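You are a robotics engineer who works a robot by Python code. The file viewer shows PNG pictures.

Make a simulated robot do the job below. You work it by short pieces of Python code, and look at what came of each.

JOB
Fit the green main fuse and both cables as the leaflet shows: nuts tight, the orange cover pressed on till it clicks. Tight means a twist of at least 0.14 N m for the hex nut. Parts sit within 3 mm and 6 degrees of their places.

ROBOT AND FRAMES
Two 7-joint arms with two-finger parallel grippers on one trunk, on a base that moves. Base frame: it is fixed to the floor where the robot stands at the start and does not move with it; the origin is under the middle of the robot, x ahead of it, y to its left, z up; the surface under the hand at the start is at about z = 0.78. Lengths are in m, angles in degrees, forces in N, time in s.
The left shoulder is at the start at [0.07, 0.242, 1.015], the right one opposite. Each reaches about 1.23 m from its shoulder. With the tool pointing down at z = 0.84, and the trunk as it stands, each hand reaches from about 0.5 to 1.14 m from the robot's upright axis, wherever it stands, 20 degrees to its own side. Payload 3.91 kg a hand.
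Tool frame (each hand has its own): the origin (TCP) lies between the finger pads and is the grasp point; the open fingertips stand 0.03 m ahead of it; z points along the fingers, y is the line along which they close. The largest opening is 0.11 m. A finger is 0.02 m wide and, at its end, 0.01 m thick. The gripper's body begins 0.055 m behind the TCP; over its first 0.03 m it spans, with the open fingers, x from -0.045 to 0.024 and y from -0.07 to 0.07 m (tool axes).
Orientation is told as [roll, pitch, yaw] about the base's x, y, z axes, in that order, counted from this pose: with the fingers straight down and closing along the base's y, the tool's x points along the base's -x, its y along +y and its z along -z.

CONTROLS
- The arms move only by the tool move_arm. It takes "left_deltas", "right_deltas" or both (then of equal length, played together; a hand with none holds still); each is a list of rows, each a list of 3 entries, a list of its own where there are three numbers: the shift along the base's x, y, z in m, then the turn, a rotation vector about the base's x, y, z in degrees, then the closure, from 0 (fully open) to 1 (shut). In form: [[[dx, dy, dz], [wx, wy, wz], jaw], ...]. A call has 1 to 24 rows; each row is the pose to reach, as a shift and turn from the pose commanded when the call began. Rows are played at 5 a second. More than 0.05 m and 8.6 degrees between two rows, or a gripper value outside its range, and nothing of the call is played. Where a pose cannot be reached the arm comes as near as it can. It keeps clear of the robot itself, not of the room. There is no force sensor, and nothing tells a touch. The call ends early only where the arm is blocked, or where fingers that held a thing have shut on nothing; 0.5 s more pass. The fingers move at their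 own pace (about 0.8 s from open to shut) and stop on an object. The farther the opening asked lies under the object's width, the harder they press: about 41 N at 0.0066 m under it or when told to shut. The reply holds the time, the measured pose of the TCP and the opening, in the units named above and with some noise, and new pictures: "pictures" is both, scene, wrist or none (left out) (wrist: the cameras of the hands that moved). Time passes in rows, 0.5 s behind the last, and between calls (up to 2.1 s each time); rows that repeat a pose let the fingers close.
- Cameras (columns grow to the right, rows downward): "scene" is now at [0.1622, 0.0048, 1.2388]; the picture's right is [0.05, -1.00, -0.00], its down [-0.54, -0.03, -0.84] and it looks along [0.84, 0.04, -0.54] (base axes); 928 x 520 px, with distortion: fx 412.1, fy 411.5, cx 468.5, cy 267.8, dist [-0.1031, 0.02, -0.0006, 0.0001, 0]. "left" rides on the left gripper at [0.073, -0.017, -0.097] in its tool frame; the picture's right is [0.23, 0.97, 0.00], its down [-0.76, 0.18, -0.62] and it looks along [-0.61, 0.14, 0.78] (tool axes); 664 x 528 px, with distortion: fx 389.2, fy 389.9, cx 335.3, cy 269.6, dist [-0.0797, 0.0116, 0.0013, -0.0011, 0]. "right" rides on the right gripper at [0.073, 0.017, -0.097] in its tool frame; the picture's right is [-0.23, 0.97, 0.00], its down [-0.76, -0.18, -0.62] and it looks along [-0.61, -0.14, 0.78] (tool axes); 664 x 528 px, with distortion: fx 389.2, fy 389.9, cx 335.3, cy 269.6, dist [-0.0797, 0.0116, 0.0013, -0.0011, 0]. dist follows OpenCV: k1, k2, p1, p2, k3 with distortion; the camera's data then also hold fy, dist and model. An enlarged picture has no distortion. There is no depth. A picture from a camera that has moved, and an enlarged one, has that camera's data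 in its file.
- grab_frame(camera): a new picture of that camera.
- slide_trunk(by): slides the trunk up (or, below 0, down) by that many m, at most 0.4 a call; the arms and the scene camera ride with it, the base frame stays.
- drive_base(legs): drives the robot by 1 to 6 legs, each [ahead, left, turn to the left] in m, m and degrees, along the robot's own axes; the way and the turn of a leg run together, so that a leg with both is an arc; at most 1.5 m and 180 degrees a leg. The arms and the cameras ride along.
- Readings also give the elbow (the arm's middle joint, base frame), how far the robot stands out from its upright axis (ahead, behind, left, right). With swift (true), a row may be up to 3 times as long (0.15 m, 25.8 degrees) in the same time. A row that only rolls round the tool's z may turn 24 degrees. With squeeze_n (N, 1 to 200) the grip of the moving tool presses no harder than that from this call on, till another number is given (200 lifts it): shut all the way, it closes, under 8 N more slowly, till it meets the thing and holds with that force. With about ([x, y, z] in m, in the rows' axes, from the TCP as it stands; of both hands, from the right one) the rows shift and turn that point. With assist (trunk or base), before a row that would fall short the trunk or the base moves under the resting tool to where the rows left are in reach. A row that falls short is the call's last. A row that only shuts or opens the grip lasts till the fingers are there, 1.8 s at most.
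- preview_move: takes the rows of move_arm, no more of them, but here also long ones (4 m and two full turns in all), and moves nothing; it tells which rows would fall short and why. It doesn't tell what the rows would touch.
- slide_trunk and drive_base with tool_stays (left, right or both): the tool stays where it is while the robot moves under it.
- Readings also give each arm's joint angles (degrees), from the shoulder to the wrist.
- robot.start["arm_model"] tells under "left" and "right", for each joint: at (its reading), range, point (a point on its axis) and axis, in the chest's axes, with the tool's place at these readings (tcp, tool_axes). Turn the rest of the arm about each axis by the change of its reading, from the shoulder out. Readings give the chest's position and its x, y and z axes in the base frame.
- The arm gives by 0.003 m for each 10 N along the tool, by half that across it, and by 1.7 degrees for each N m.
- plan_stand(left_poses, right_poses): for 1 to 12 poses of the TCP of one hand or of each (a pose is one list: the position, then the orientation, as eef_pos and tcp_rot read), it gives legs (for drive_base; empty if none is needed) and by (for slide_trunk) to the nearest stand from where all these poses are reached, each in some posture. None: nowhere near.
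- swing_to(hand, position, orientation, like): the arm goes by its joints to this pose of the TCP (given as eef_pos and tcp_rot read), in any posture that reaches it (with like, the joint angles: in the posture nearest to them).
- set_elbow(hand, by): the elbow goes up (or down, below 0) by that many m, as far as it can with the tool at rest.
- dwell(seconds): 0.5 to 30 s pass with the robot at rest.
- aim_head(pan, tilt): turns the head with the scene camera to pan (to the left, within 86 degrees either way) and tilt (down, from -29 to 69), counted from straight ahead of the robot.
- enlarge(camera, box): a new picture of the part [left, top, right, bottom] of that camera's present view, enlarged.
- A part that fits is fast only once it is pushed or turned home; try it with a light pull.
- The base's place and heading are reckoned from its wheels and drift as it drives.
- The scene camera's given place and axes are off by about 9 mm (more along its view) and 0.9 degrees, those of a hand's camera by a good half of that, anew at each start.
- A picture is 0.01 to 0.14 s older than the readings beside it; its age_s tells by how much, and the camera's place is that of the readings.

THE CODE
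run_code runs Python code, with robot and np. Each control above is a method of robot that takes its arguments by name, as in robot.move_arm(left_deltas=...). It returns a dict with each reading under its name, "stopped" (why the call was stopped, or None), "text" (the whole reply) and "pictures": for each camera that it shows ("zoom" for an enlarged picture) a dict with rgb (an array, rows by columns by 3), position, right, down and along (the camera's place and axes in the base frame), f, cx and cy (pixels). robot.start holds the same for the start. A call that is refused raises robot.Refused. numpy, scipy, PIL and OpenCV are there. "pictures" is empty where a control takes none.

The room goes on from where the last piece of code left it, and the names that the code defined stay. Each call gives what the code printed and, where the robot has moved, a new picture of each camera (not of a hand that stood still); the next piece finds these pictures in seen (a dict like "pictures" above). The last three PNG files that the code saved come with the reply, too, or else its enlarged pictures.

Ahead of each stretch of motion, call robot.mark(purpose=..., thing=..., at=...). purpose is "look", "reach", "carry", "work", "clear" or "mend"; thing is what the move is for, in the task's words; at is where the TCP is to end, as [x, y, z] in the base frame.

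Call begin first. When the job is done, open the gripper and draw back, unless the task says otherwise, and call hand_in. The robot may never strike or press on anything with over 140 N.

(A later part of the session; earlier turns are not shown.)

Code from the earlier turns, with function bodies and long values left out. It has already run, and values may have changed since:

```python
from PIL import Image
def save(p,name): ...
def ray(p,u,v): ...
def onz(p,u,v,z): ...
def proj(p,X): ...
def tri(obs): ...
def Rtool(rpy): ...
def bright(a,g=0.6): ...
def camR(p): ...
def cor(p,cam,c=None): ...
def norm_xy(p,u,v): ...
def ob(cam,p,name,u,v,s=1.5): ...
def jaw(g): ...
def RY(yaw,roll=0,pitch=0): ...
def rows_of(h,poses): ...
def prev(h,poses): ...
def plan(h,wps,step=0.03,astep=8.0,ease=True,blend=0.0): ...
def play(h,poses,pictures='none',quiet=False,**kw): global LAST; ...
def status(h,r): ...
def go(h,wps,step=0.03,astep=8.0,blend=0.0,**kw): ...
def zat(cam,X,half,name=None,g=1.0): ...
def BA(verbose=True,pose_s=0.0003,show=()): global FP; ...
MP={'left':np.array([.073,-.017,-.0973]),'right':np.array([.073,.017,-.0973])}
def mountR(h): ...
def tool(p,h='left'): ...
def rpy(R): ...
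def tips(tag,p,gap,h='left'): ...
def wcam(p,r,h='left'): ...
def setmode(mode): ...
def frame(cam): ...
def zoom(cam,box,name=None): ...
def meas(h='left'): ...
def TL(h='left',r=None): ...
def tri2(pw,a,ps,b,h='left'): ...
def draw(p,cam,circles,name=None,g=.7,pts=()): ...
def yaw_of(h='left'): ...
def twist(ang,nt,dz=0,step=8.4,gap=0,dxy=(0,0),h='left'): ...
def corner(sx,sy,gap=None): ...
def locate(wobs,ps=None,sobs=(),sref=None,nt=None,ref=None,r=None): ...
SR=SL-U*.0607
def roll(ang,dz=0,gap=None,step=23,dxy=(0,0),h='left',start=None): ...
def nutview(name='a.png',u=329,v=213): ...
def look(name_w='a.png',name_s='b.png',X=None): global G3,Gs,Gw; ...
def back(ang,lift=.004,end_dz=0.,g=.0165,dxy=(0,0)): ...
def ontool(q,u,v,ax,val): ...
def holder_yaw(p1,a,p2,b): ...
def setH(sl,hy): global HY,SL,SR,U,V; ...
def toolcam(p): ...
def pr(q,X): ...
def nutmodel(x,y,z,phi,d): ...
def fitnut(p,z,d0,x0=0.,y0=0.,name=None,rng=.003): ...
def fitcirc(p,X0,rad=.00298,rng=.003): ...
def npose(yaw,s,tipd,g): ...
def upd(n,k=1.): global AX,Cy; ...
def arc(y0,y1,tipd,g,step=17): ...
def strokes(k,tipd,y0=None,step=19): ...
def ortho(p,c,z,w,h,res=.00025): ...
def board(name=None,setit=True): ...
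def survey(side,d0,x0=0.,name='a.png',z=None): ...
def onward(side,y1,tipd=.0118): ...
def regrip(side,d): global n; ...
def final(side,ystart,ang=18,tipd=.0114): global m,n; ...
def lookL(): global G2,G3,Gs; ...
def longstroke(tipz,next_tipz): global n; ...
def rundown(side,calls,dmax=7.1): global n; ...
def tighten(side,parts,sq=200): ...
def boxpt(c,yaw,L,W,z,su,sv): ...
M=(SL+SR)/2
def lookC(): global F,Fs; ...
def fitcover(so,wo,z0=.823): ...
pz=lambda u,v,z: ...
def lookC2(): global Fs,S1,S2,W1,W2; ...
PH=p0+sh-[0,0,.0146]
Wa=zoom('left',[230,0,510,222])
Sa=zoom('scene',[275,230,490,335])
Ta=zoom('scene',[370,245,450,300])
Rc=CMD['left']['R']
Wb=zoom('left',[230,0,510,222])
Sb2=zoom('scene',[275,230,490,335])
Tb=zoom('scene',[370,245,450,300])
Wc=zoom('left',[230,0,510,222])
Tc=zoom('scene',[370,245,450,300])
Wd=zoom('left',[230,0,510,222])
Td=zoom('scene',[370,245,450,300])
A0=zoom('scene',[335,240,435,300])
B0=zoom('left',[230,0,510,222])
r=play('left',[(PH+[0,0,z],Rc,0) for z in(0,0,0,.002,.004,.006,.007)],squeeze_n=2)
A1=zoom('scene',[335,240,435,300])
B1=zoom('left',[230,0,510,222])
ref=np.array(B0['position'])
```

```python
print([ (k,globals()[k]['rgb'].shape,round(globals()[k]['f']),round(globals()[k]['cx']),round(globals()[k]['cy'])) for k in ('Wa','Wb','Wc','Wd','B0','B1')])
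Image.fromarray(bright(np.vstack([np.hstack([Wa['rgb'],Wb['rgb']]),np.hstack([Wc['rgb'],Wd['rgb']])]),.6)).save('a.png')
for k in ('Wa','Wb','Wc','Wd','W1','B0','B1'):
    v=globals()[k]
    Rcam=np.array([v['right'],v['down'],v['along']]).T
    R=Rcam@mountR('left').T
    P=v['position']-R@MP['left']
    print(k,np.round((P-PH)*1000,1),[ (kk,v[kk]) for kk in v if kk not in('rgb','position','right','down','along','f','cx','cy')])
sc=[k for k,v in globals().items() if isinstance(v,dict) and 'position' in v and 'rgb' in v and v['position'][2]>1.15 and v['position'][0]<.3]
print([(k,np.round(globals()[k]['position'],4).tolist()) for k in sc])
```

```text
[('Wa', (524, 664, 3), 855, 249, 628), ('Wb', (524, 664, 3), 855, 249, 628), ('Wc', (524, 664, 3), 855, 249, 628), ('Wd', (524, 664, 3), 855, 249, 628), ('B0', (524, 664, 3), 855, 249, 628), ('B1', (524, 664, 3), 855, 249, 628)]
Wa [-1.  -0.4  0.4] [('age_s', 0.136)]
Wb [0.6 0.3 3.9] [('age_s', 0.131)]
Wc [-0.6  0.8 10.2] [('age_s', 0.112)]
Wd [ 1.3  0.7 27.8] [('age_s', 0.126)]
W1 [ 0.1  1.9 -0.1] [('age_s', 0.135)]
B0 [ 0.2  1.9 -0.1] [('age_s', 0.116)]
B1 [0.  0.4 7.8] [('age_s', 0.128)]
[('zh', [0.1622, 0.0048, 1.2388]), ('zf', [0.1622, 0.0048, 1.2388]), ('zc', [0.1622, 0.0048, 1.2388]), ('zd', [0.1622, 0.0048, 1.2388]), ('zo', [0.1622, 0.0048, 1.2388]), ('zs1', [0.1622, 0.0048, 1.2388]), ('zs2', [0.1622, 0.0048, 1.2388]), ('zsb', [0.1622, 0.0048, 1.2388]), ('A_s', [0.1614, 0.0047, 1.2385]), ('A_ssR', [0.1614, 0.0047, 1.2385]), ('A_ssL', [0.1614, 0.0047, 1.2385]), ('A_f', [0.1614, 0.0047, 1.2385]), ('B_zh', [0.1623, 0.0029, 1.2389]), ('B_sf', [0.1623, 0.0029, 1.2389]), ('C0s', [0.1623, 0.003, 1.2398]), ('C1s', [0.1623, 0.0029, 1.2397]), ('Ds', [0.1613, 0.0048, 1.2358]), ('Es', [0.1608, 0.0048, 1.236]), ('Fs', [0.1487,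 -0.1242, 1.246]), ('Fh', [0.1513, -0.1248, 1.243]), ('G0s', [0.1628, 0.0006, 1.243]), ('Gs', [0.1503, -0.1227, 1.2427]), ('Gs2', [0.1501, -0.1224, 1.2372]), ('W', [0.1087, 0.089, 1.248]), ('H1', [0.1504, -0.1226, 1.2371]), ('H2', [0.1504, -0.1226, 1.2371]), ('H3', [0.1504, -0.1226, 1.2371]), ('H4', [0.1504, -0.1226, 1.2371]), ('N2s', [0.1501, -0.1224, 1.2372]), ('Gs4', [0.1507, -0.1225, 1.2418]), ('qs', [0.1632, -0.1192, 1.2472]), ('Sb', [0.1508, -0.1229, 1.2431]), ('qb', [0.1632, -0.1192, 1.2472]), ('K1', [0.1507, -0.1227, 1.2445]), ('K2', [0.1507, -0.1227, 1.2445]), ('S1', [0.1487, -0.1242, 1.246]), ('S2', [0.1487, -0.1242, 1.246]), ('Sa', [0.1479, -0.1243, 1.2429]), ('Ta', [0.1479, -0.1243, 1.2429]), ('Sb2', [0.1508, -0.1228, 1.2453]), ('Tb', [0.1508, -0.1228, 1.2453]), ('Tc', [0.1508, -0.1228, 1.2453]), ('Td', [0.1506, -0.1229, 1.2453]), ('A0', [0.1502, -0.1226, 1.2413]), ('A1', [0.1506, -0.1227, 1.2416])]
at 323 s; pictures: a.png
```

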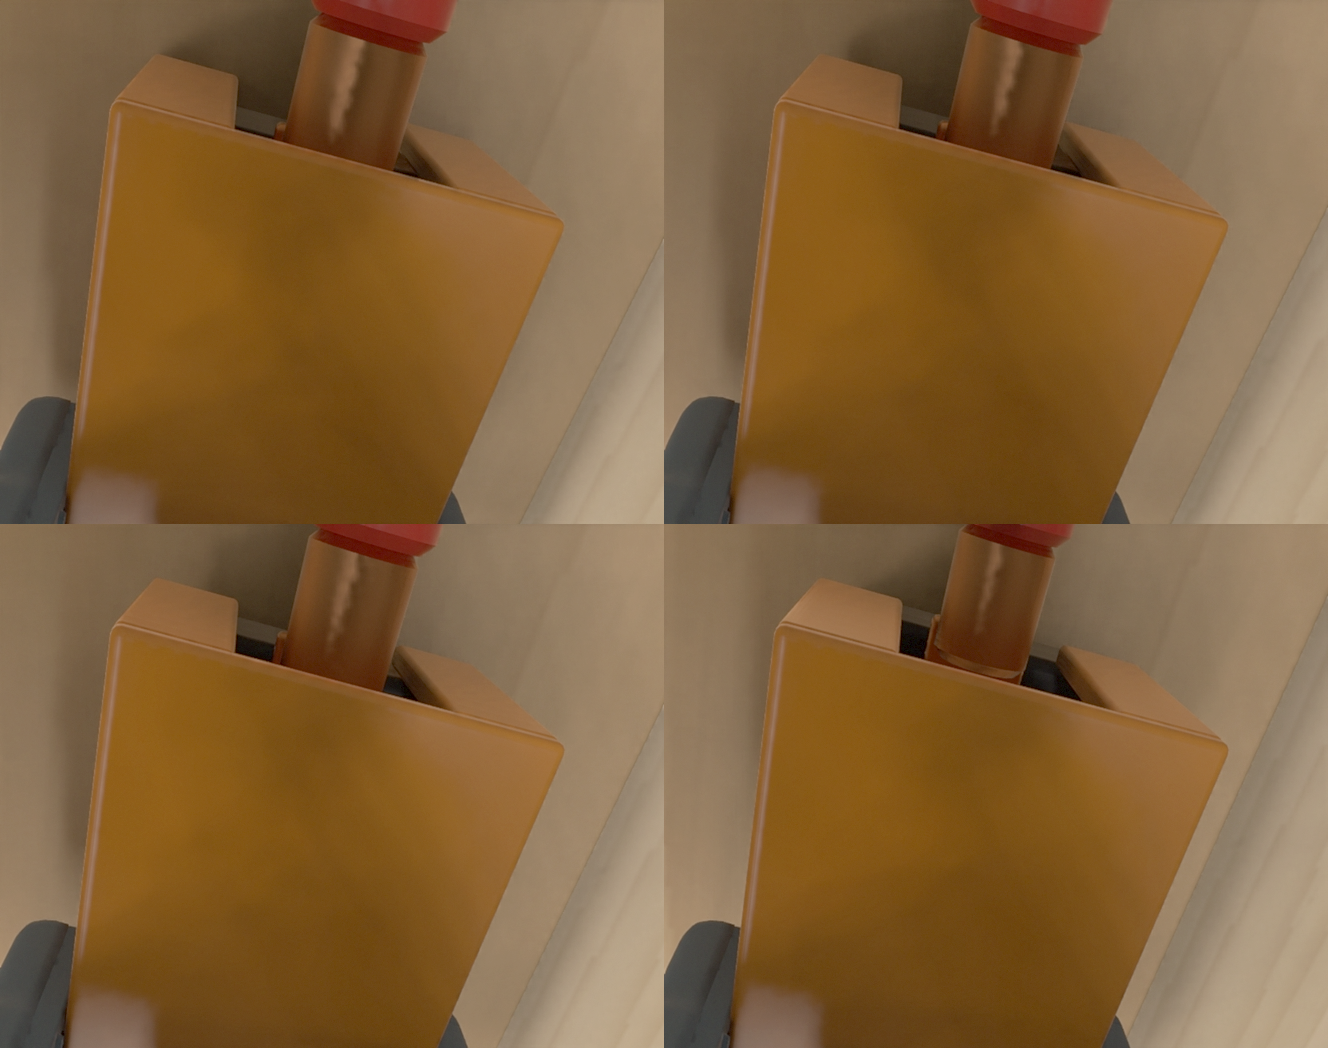

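```python
import cv2
def ortho(p,z,c,half=(.03,.02),res=1e-4):
    xs=np.arange(-half[0],half[0],res);ys=np.arange(-half[1],half[1],res)
    X,Y=np.meshgrid(xs,ys)
    P=np.stack([c[0]+X,c[1]+Y,np.full_like(X,z)],-1)-p['position']
    w=P@p['along'];u=p['cx']+p['f']*(P@p['right'])/w;v=p['cy']+p['f']*(P@p['down'])/w
    return cv2.remap(p['rgb'],u.astype('f4'),v.astype('f4'),cv2.INTER_CUBIC)
def hit(p,u,v,z):
    d=p['along']+p['right']*(u-p['cx'])/p['f']+p['down']*(v-p['cy'])/p['f']
    return p['position']+d*(z-p['position'][2])/d[2]
def reg(a,b):
    a=cv2.GaussianBlur(a.astype('f4'),(0,0),1);b=cv2.GaussianBlur(b.astype('f4'),(0,0),1)
    m=cv2.matchTemplate(b,a,cv2.TM_CCOEFF_NORMED);j,i=np.unravel_index(m.argmax(),m.shape)
    def sp(l,c,r_): return .5*(l-r_)/(l-2*c+r_)
    di=sp(m[j,i-1],m[j,i],m[j,i+1]) if 0<i<m.shape[1]-1 else 0;dj=sp(m[j-1,i],m[j,i],m[j+1,i]) if 0<j<m.shape[0]-1 else 0
    return i+di-(m.shape[1]-1)/2,j+dj-(m.shape[0]-1)/2,m.max()
print('SR',SR,'M',M)
print('Wa vs B0 px barrel',np.round(reg(B0['rgb'][12:95,290:450],Wa['rgb'][2:105,280:460]),2),'cover',np.round(reg(B0['rgb'][60:140,100:230],Wa['rgb'][50:150,90:240]),2))
zb=.8365
cb=hit(B0,368,40,zb);print(cb)
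for k in('Wa','Wb','Wc','Wd','B1'):
    p=globals()[k]
    a=ortho(B0,zb,cb,(.009,.0022));b=ortho(p,zb,cb,(.013,.0062))
    print(k,'barrel shift in base frame, mm',np.round(np.array(reg(a,b))*[.1,.1,1],2))
Image.fromarray(bright(np.vstack([np.hstack([ortho(globals()[k],zb,cb+[0,.006,0],(.016,.014)) for k in row]) for row in(('Wa','Wb','Wc'),('Wd','B0','B1'))]),.6)).save('a.png')
for nm,bx in(('label',(150,455,330,505)),('saddle',(880,270,920,450)),('table',(730,110,880,180)),('battery',(700,8,915,50))):
    x0,y0,x1,y1=bx
    print(nm,np.round(reg(A0['rgb'][y0:y1,x0:x1],A1['rgb'][y0-8:y1+8,x0-8:x1+8]),2))
```

```text
SR [0.6564 0.2355 0.8411] M [0.6539 0.2658 0.8411]
Wa vs B0 px barrel [1.02 0.64 0.99] cover [-0.11  0.24  0.99]
[0.6453 0.3339 0.8365]
Wa barrel shift in base frame, mm [-1.12 -2.34  0.99]
Wb barrel shift in base frame, mm [ 0.36 -2.04  0.97]
Wc barrel shift in base frame, mm [-0.06 -1.17  0.9 ]
Wd barrel shift in base frame, mm [ 1.14 -2.33  0.77]
B1 barrel shift in base frame, mm [ 0.29 -0.96  0.87]
label [1.02 2.7  0.99]
saddle [0.83 2.55 1.  ]
table [-1.38  2.37  0.98]
battery [4.27 2.96 1.  ]
at 323 s; pictures: a.png
```

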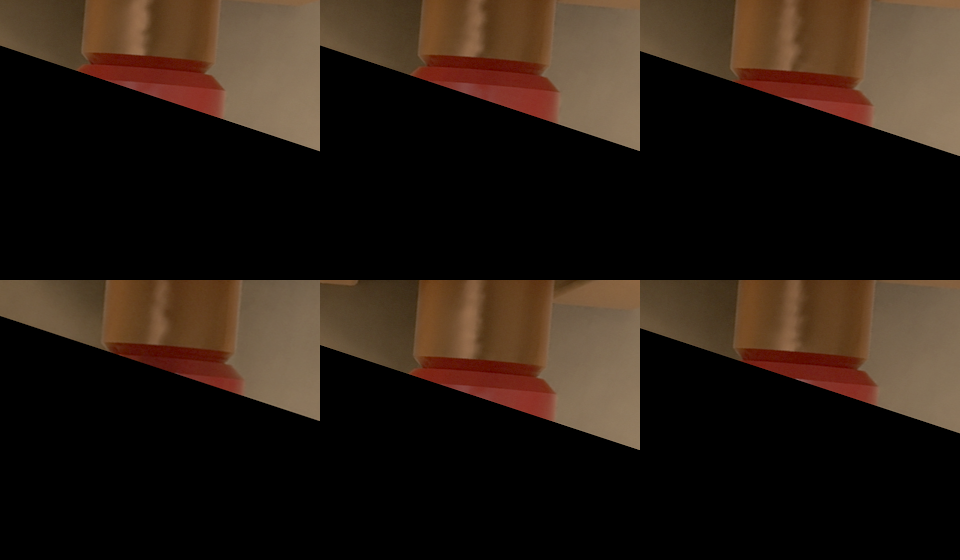

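```python
print([(k,globals()[k]['rgb'].shape,round(globals()[k]['f']),round(globals()[k]['cx']),round(globals()[k]['cy'])) for k in('Sa','Sb2','Ta','Tb','Tc','Td','A0','A1')])
im=np.vstack([np.hstack([Ta['rgb'],Tb['rgb']]),np.hstack([Tc['rgb'],Td['rgb']])])
Image.fromarray(bright(im,.55)).save('a.png')
Image.fromarray(bright(np.vstack([Sa['rgb'],Sb2['rgb']]),.55)).save('b.png')
def sh(a,b,bx,m=40):
    x0,y0,x1,y1=bx
    return np.array(reg(a['rgb'][y0:y1,x0:x1],b['rgb'][y0-m:y1+m,x0-m:x1+m]))
def prj(p,X):
    P=np.array(X)-p['position'];w=P@p['along'];return np.array([p['cx']+p['f']*(P@p['right'])/w,p['cy']+p['f']*(P@p['down'])/w])
c=sh(A0,A1,(555,205,610,260));b=sh(A0,A1,(670,180,740,255),10)
X=hit(A0,590,228,.858);g=prj(A0,X+[0,0,.001])-prj(A0,X)
print(c,b,g,'rise mm',(c-b)[:2]@g/(g@g))
```

```text
[('Sa', (518, 928, 3), 1737, 837, 195), ('Sb2', (518, 928, 3), 1737, 837, 195), ('Ta', (518, 928, 3), 3855, 1014, 215), ('Tb', (518, 928, 3), 3855, 1014, 215), ('Tc', (518, 928, 3), 3855, 1014, 215), ('Td', (518, 928, 3), 3855, 1014, 215), ('A0', (518, 928, 3), 3518, 1184, 240), ('A1', (518, 928, 3), 3518, 1184, 240)]
[ -0.3307 -22.6584   0.9916] [1.5108 2.4351 0.993 ] [-0.5535 -4.3755] rise mm 5.697139217654012
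at 323 s; pictures: a.png, b.png
```

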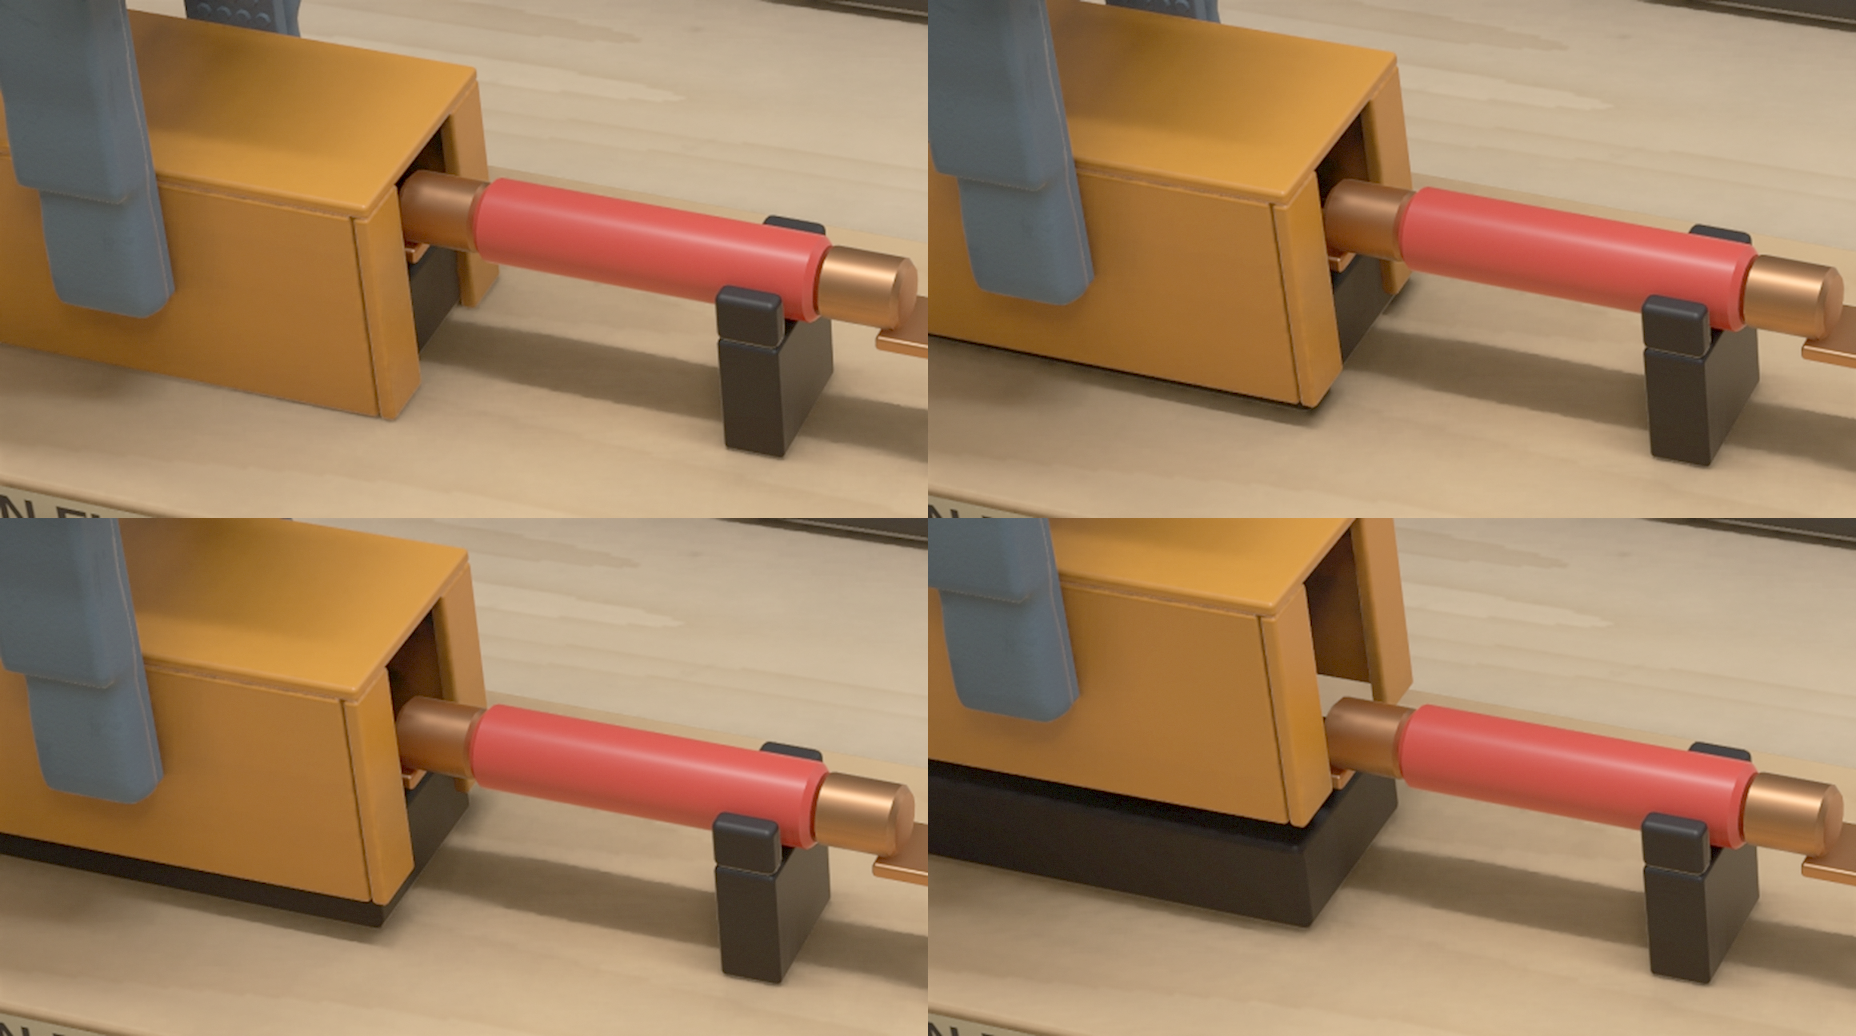

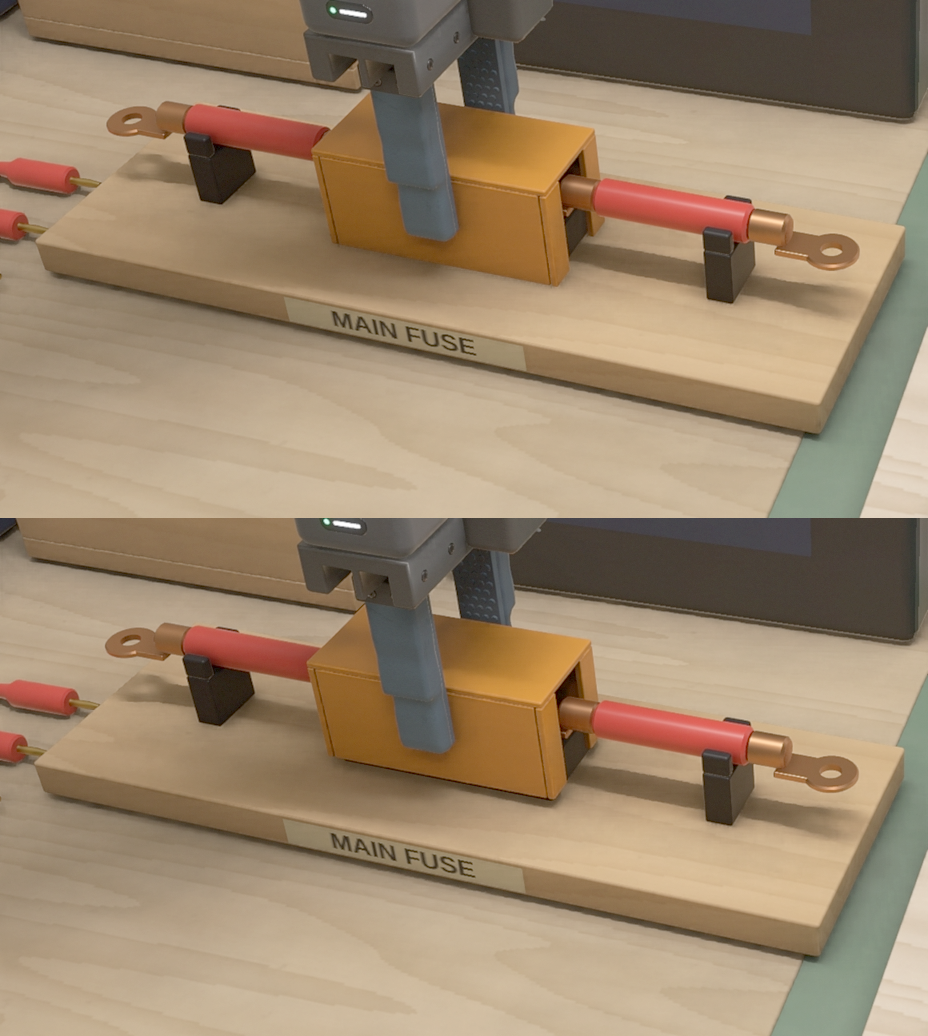

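```python
robot.mark(purpose='mend',thing='orange cover',at=list(map(float,PH+[0,0,.003])))
r=play('left',[(PH+[0,0,z],Rc,0) for z in(.012,.022,.036,.048,.055,.056,.052,.044,.036,.029,.023,.018,.013,.009,.005,.003)],squeeze_n=200)
print(np.array(r['left_eef_pos'])-PH)
def rise(A):
    c=sh(A0,A,(555,205,610,260));b=sh(A0,A,(670,180,740,255),22)
    c2=sh(A0,A,(135,290,200,345),30)
    return 'rise mm %.2f'%((c-b)[:2]@g/(g@g)),np.round(c,2),np.round(b,2),np.round(c2,2)
A2=zoom('scene',[335,240,435,300]);B2=zoom('left',[230,0,510,222]);print(rise(A2))
Image.fromarray(bright(np.vstack([A0['rgb'],A2['rgb']]),.6)).save('a.png')
Image.fromarray(bright(np.hstack([B0['rgb'],B2['rgb']]),.6)).save('b.png')
```

```text
t 326.8 pos [0.6536, 0.2644, 0.8526] rot [-0.1, 0.1, -84.9] gap 0.0479 err mm [-0.2  0.1 -1.5] deg [0.09 0.11 0.06] q [85.5, 72.7, -82.2, 117.5, 90.0, -93.4, -40.4]
[-0.0002  0.0001  0.0015]
('rise mm 2.51', array([-2.79,  0.85,  1.  ]), array([ 1.22, 11.5 ,  0.99]), array([-1.97,  3.6 ,  0.9 ]))
at 327 s; pictures: scene, left, a.png, b.png
```

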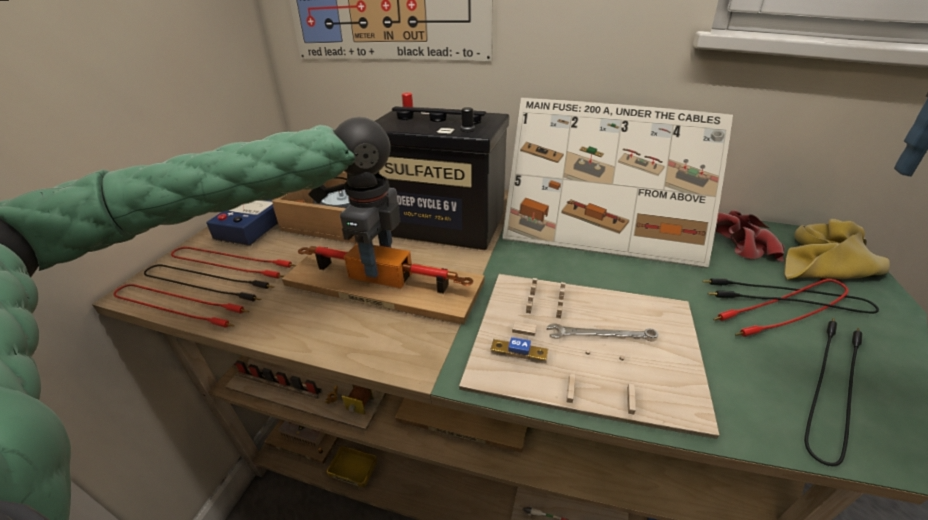

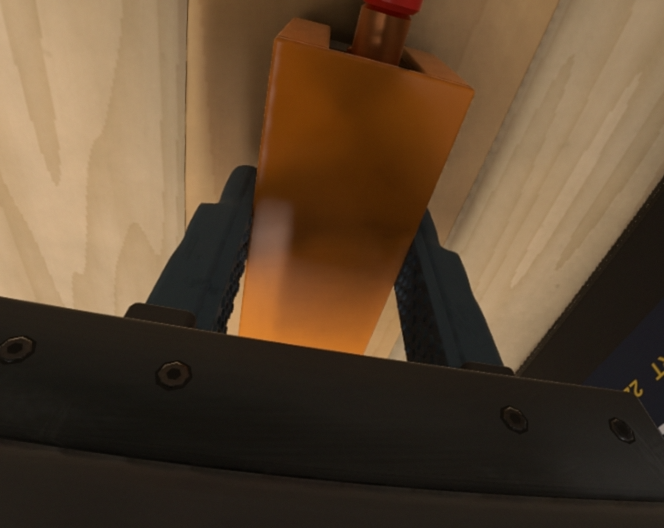

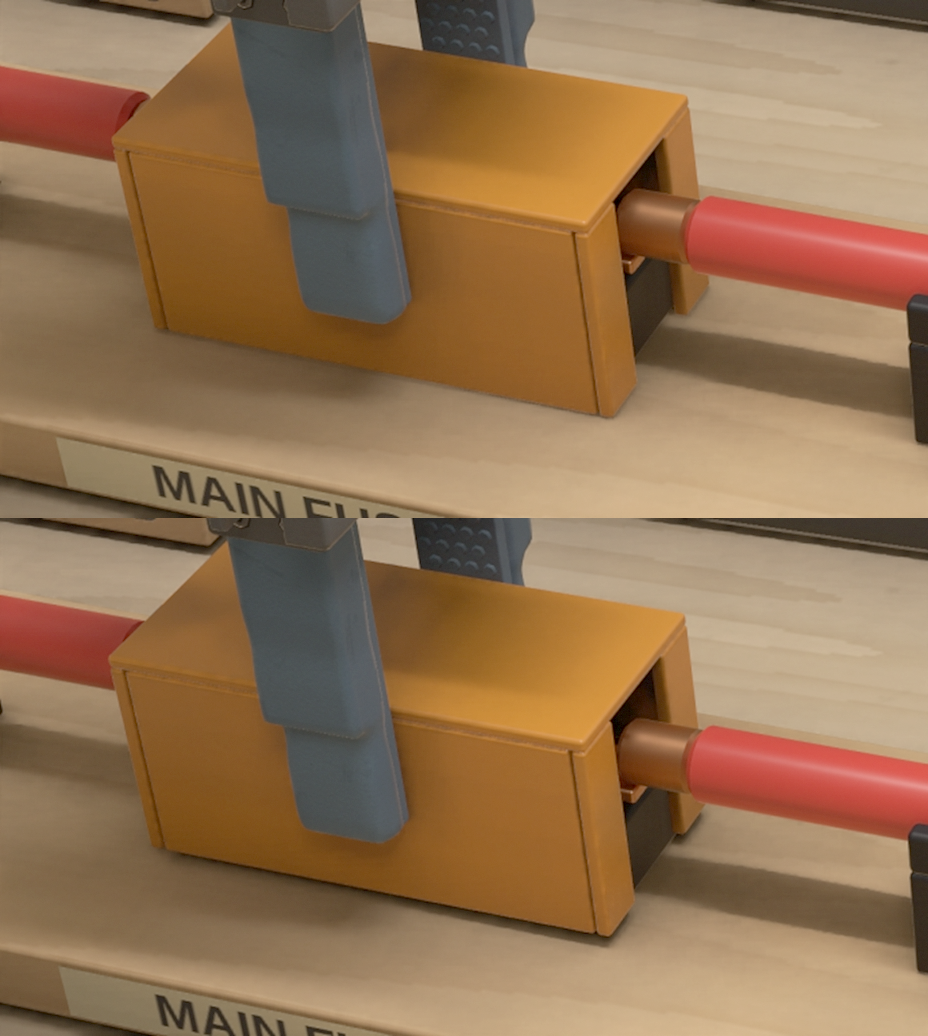

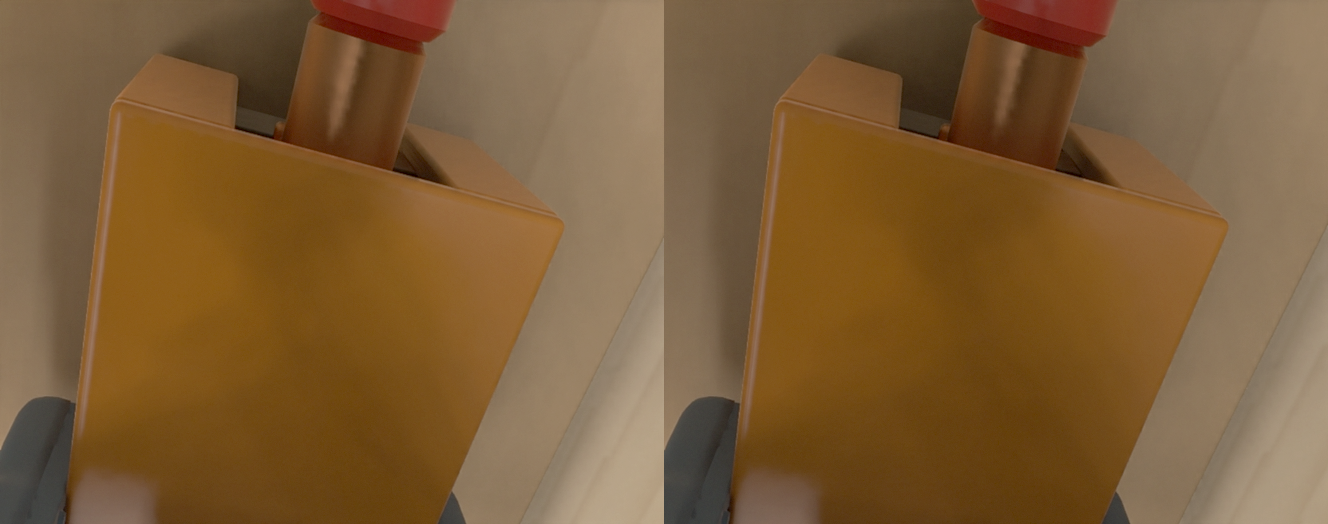

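```python
robot.mark(purpose='work',thing='orange cover',at=list(map(float,PH)))
r=play('left',[(PH+[0,0,z],Rc,0) for z in(0,-.004,-.008,-.012,-.012,-.012,-.008,-.004,-.001,.001,.002,.003)],squeeze_n=200)
print(np.array(r['left_eef_pos'])-PH,r['chest axes'])
A3=zoom('scene',[335,240,435,300]);B3=zoom('left',[230,0,510,222]);print(rise(A3))
for k in('Wa','B2','B3'): print(k,'vs B0 px barrel',np.round(reg(B0['rgb'][12:95,290:450],globals()[k]['rgb'][2:105,280:460]),2))
Image.fromarray(bright(np.vstack([A2['rgb'],A3['rgb']]),.6)).save('a.png')
Image.fromarray(bright(np.hstack([B0['rgb'],B3['rgb']]),.6)).save('b.png')
```

```text
t 329.4 pos [0.6545, 0.2653, 0.8524] rot [-0.1, 0.2, -84.9] gap 0.0479 err mm [ 0.7  1.  -1.7] deg [0.19 0.12 0.06] q [85.0, 72.7, -81.8, 117.6, 89.9, -93.6, -40.2]
[0.0007 0.001  0.0013] [[1.0, 0.0011, -0.0088], [-0.0011, 1.0, -0.001], [0.0088, 0.001, 1.0]]
('rise mm -0.18', array([-0.56, 11.77,  0.99]), array([-0.58, 10.96,  1.  ]), array([-0.53,  9.86,  0.99]))
Wa vs B0 px barrel [1.02 0.64 0.99]
B2 vs B0 px barrel [-0.99  4.59  0.98]
B3 vs B0 px barrel [ 0.23 -0.22  1.  ]
at 329 s; pictures: scene, a.png, b.png
```

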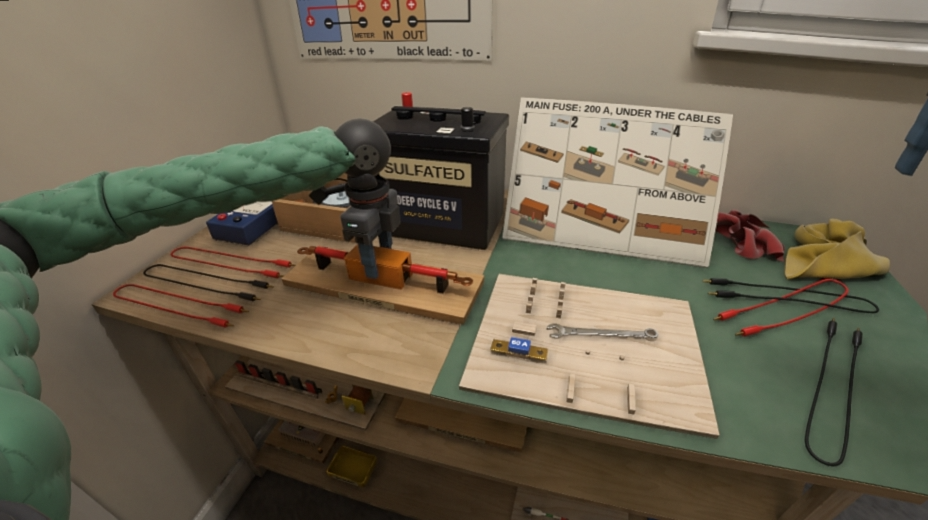

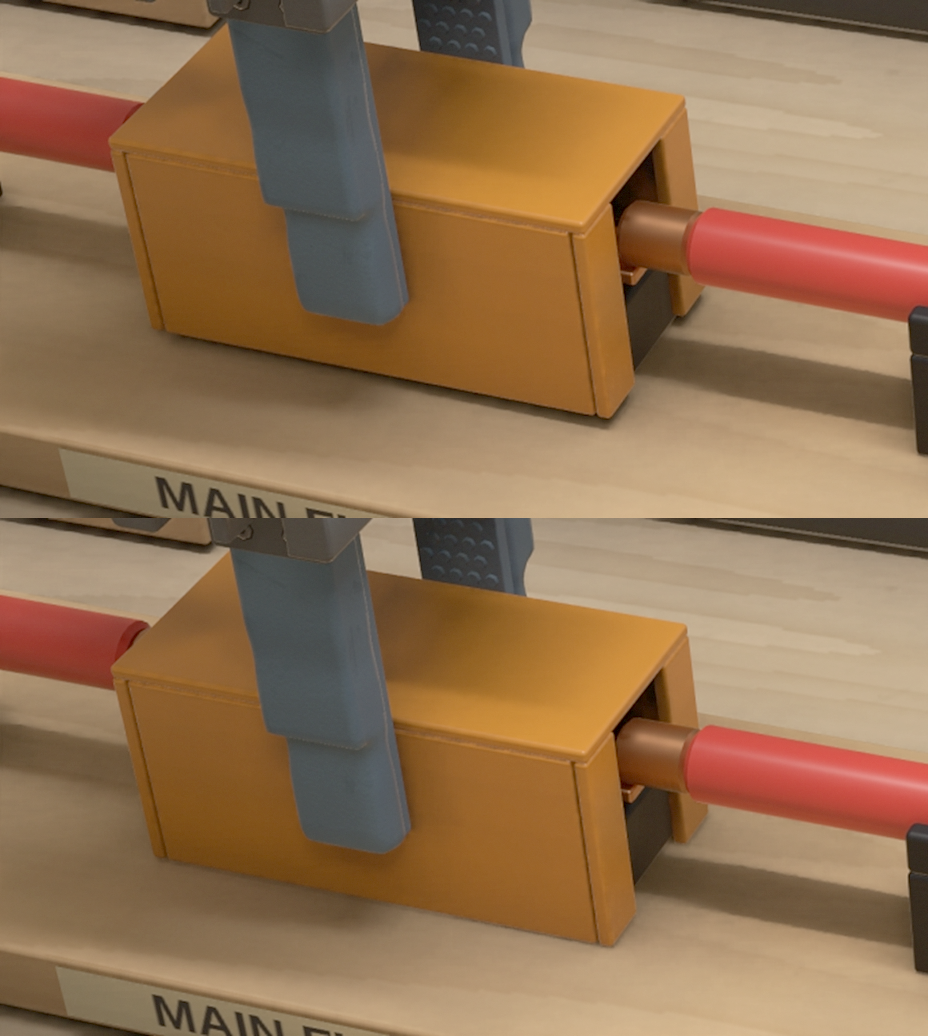

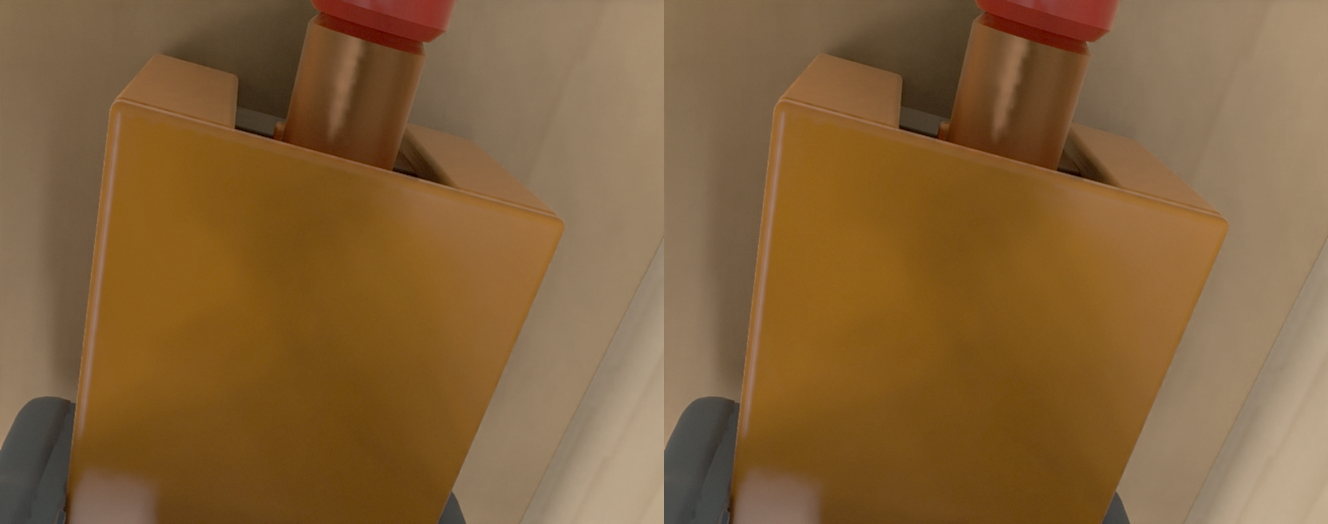

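```python
END=np.array([0.60,0.22,0.99])
robot.mark(purpose='clear',thing='orange cover',at=list(map(float,END)))
r=play('left',[(PH+[0,0,.0012],Rc,0),(PH+[0,0,.0012],Rc,.075)],squeeze_n=200)
if r['left_finger_gap']>0.06:
    r=go('left',[(PH+[0,0,.07],None,.09),(END,None,.11)],step=.025,blend=.03)
A4=zoom('scene',[335,240,435,300]);print(rise(A4))
Image.fromarray(bright(np.vstack([A3['rgb'],A4['rgb']]),.6)).save('a.png')
Z=zoom('scene',[270,205,500,335],'b.png')
Z2=zoom('scene',[470,90,790,270],'c.png')
```

```text
t 330.4 pos [0.6542, 0.2665, 0.8514] rot [-0.2, 0.2, -84.9] gap 0.0751 err mm [ 0.4  2.2 -0.9] deg [0.18 0.22 0.06] q [85.0, 72.7, -81.7, 117.4, 89.9, -93.6, -40.4]
t 332.4 pos [0.5985, 0.2198, 0.9883] rot [-0.1, -0.1, -84.8] gap 0.1075 err mm [-1.5 -0.2 -1.7] deg [-0.11  0.09  0.16] q [94.2, 71.5, -75.4, 123.1, 101.3, -104.4, -31.7]
('rise mm 0.01', array([2.61, 7.76, 0.99]), array([1.83, 7.88, 0.97]), array([2.19, 3.38, 0.82]))
at 332 s; pictures: scene, left, a.png, b.png, c.png
```

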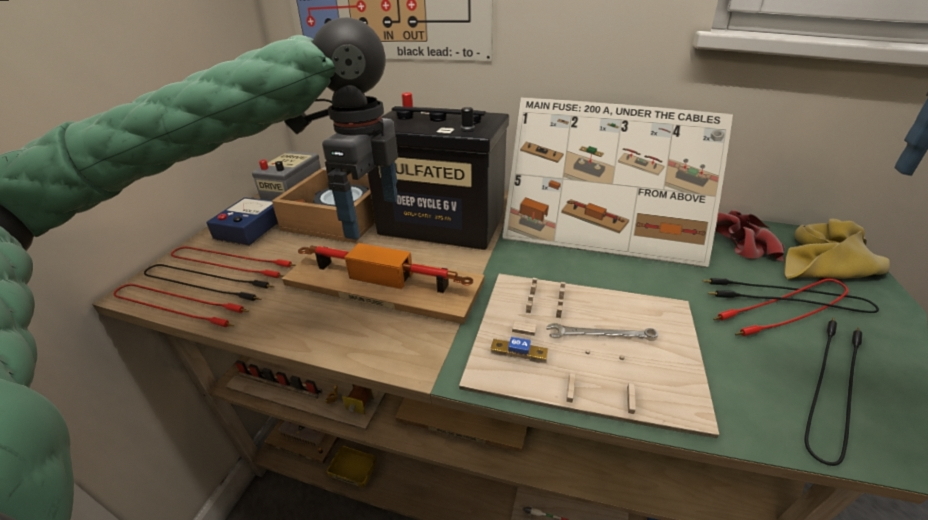

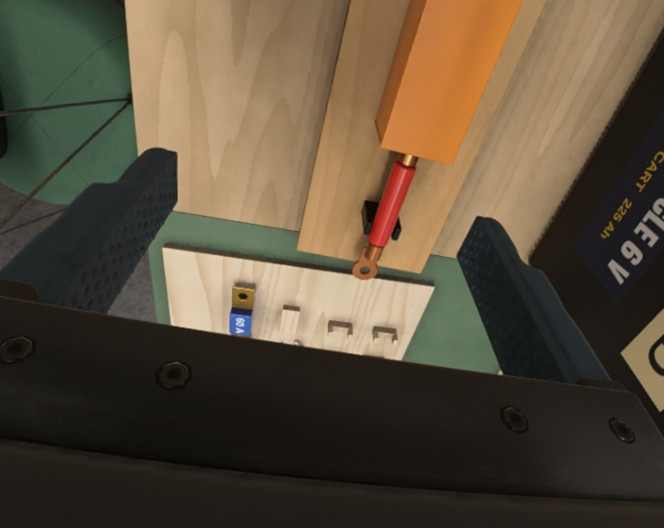

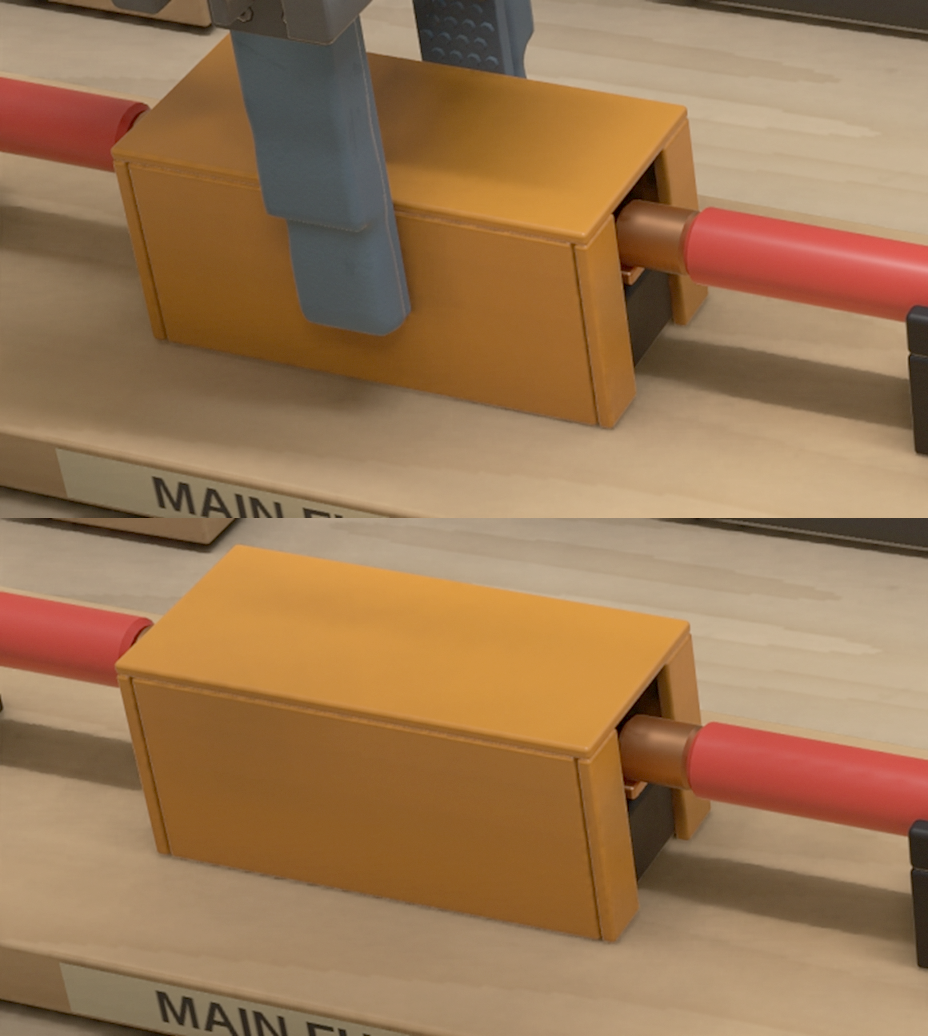

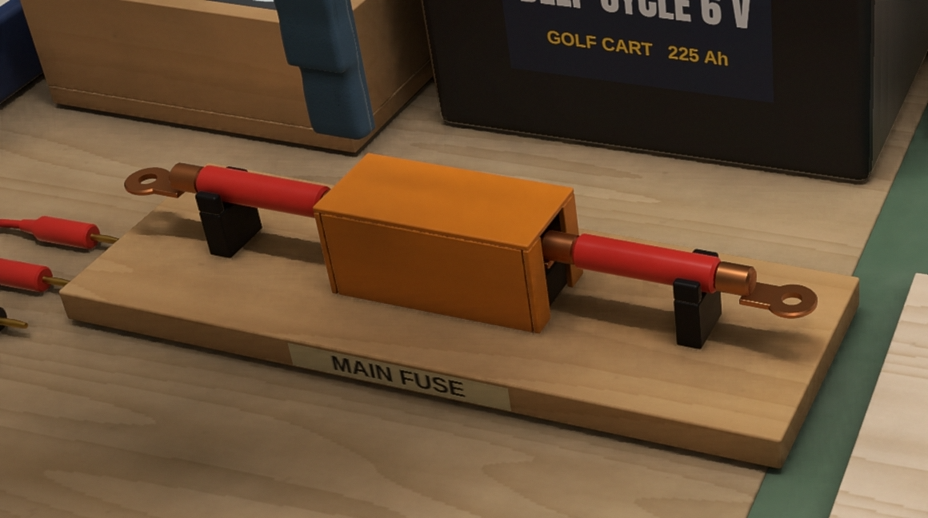

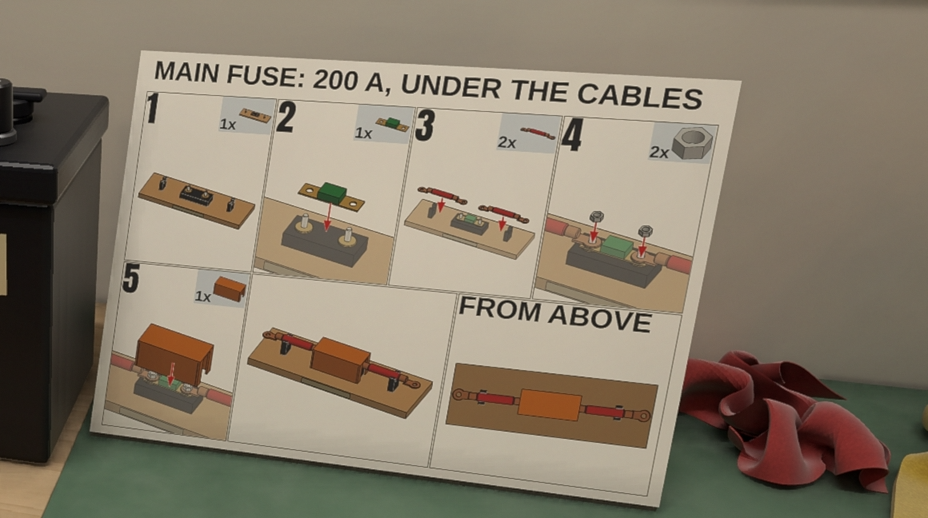

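Request:
hand_in()

```text
Handed in.
```

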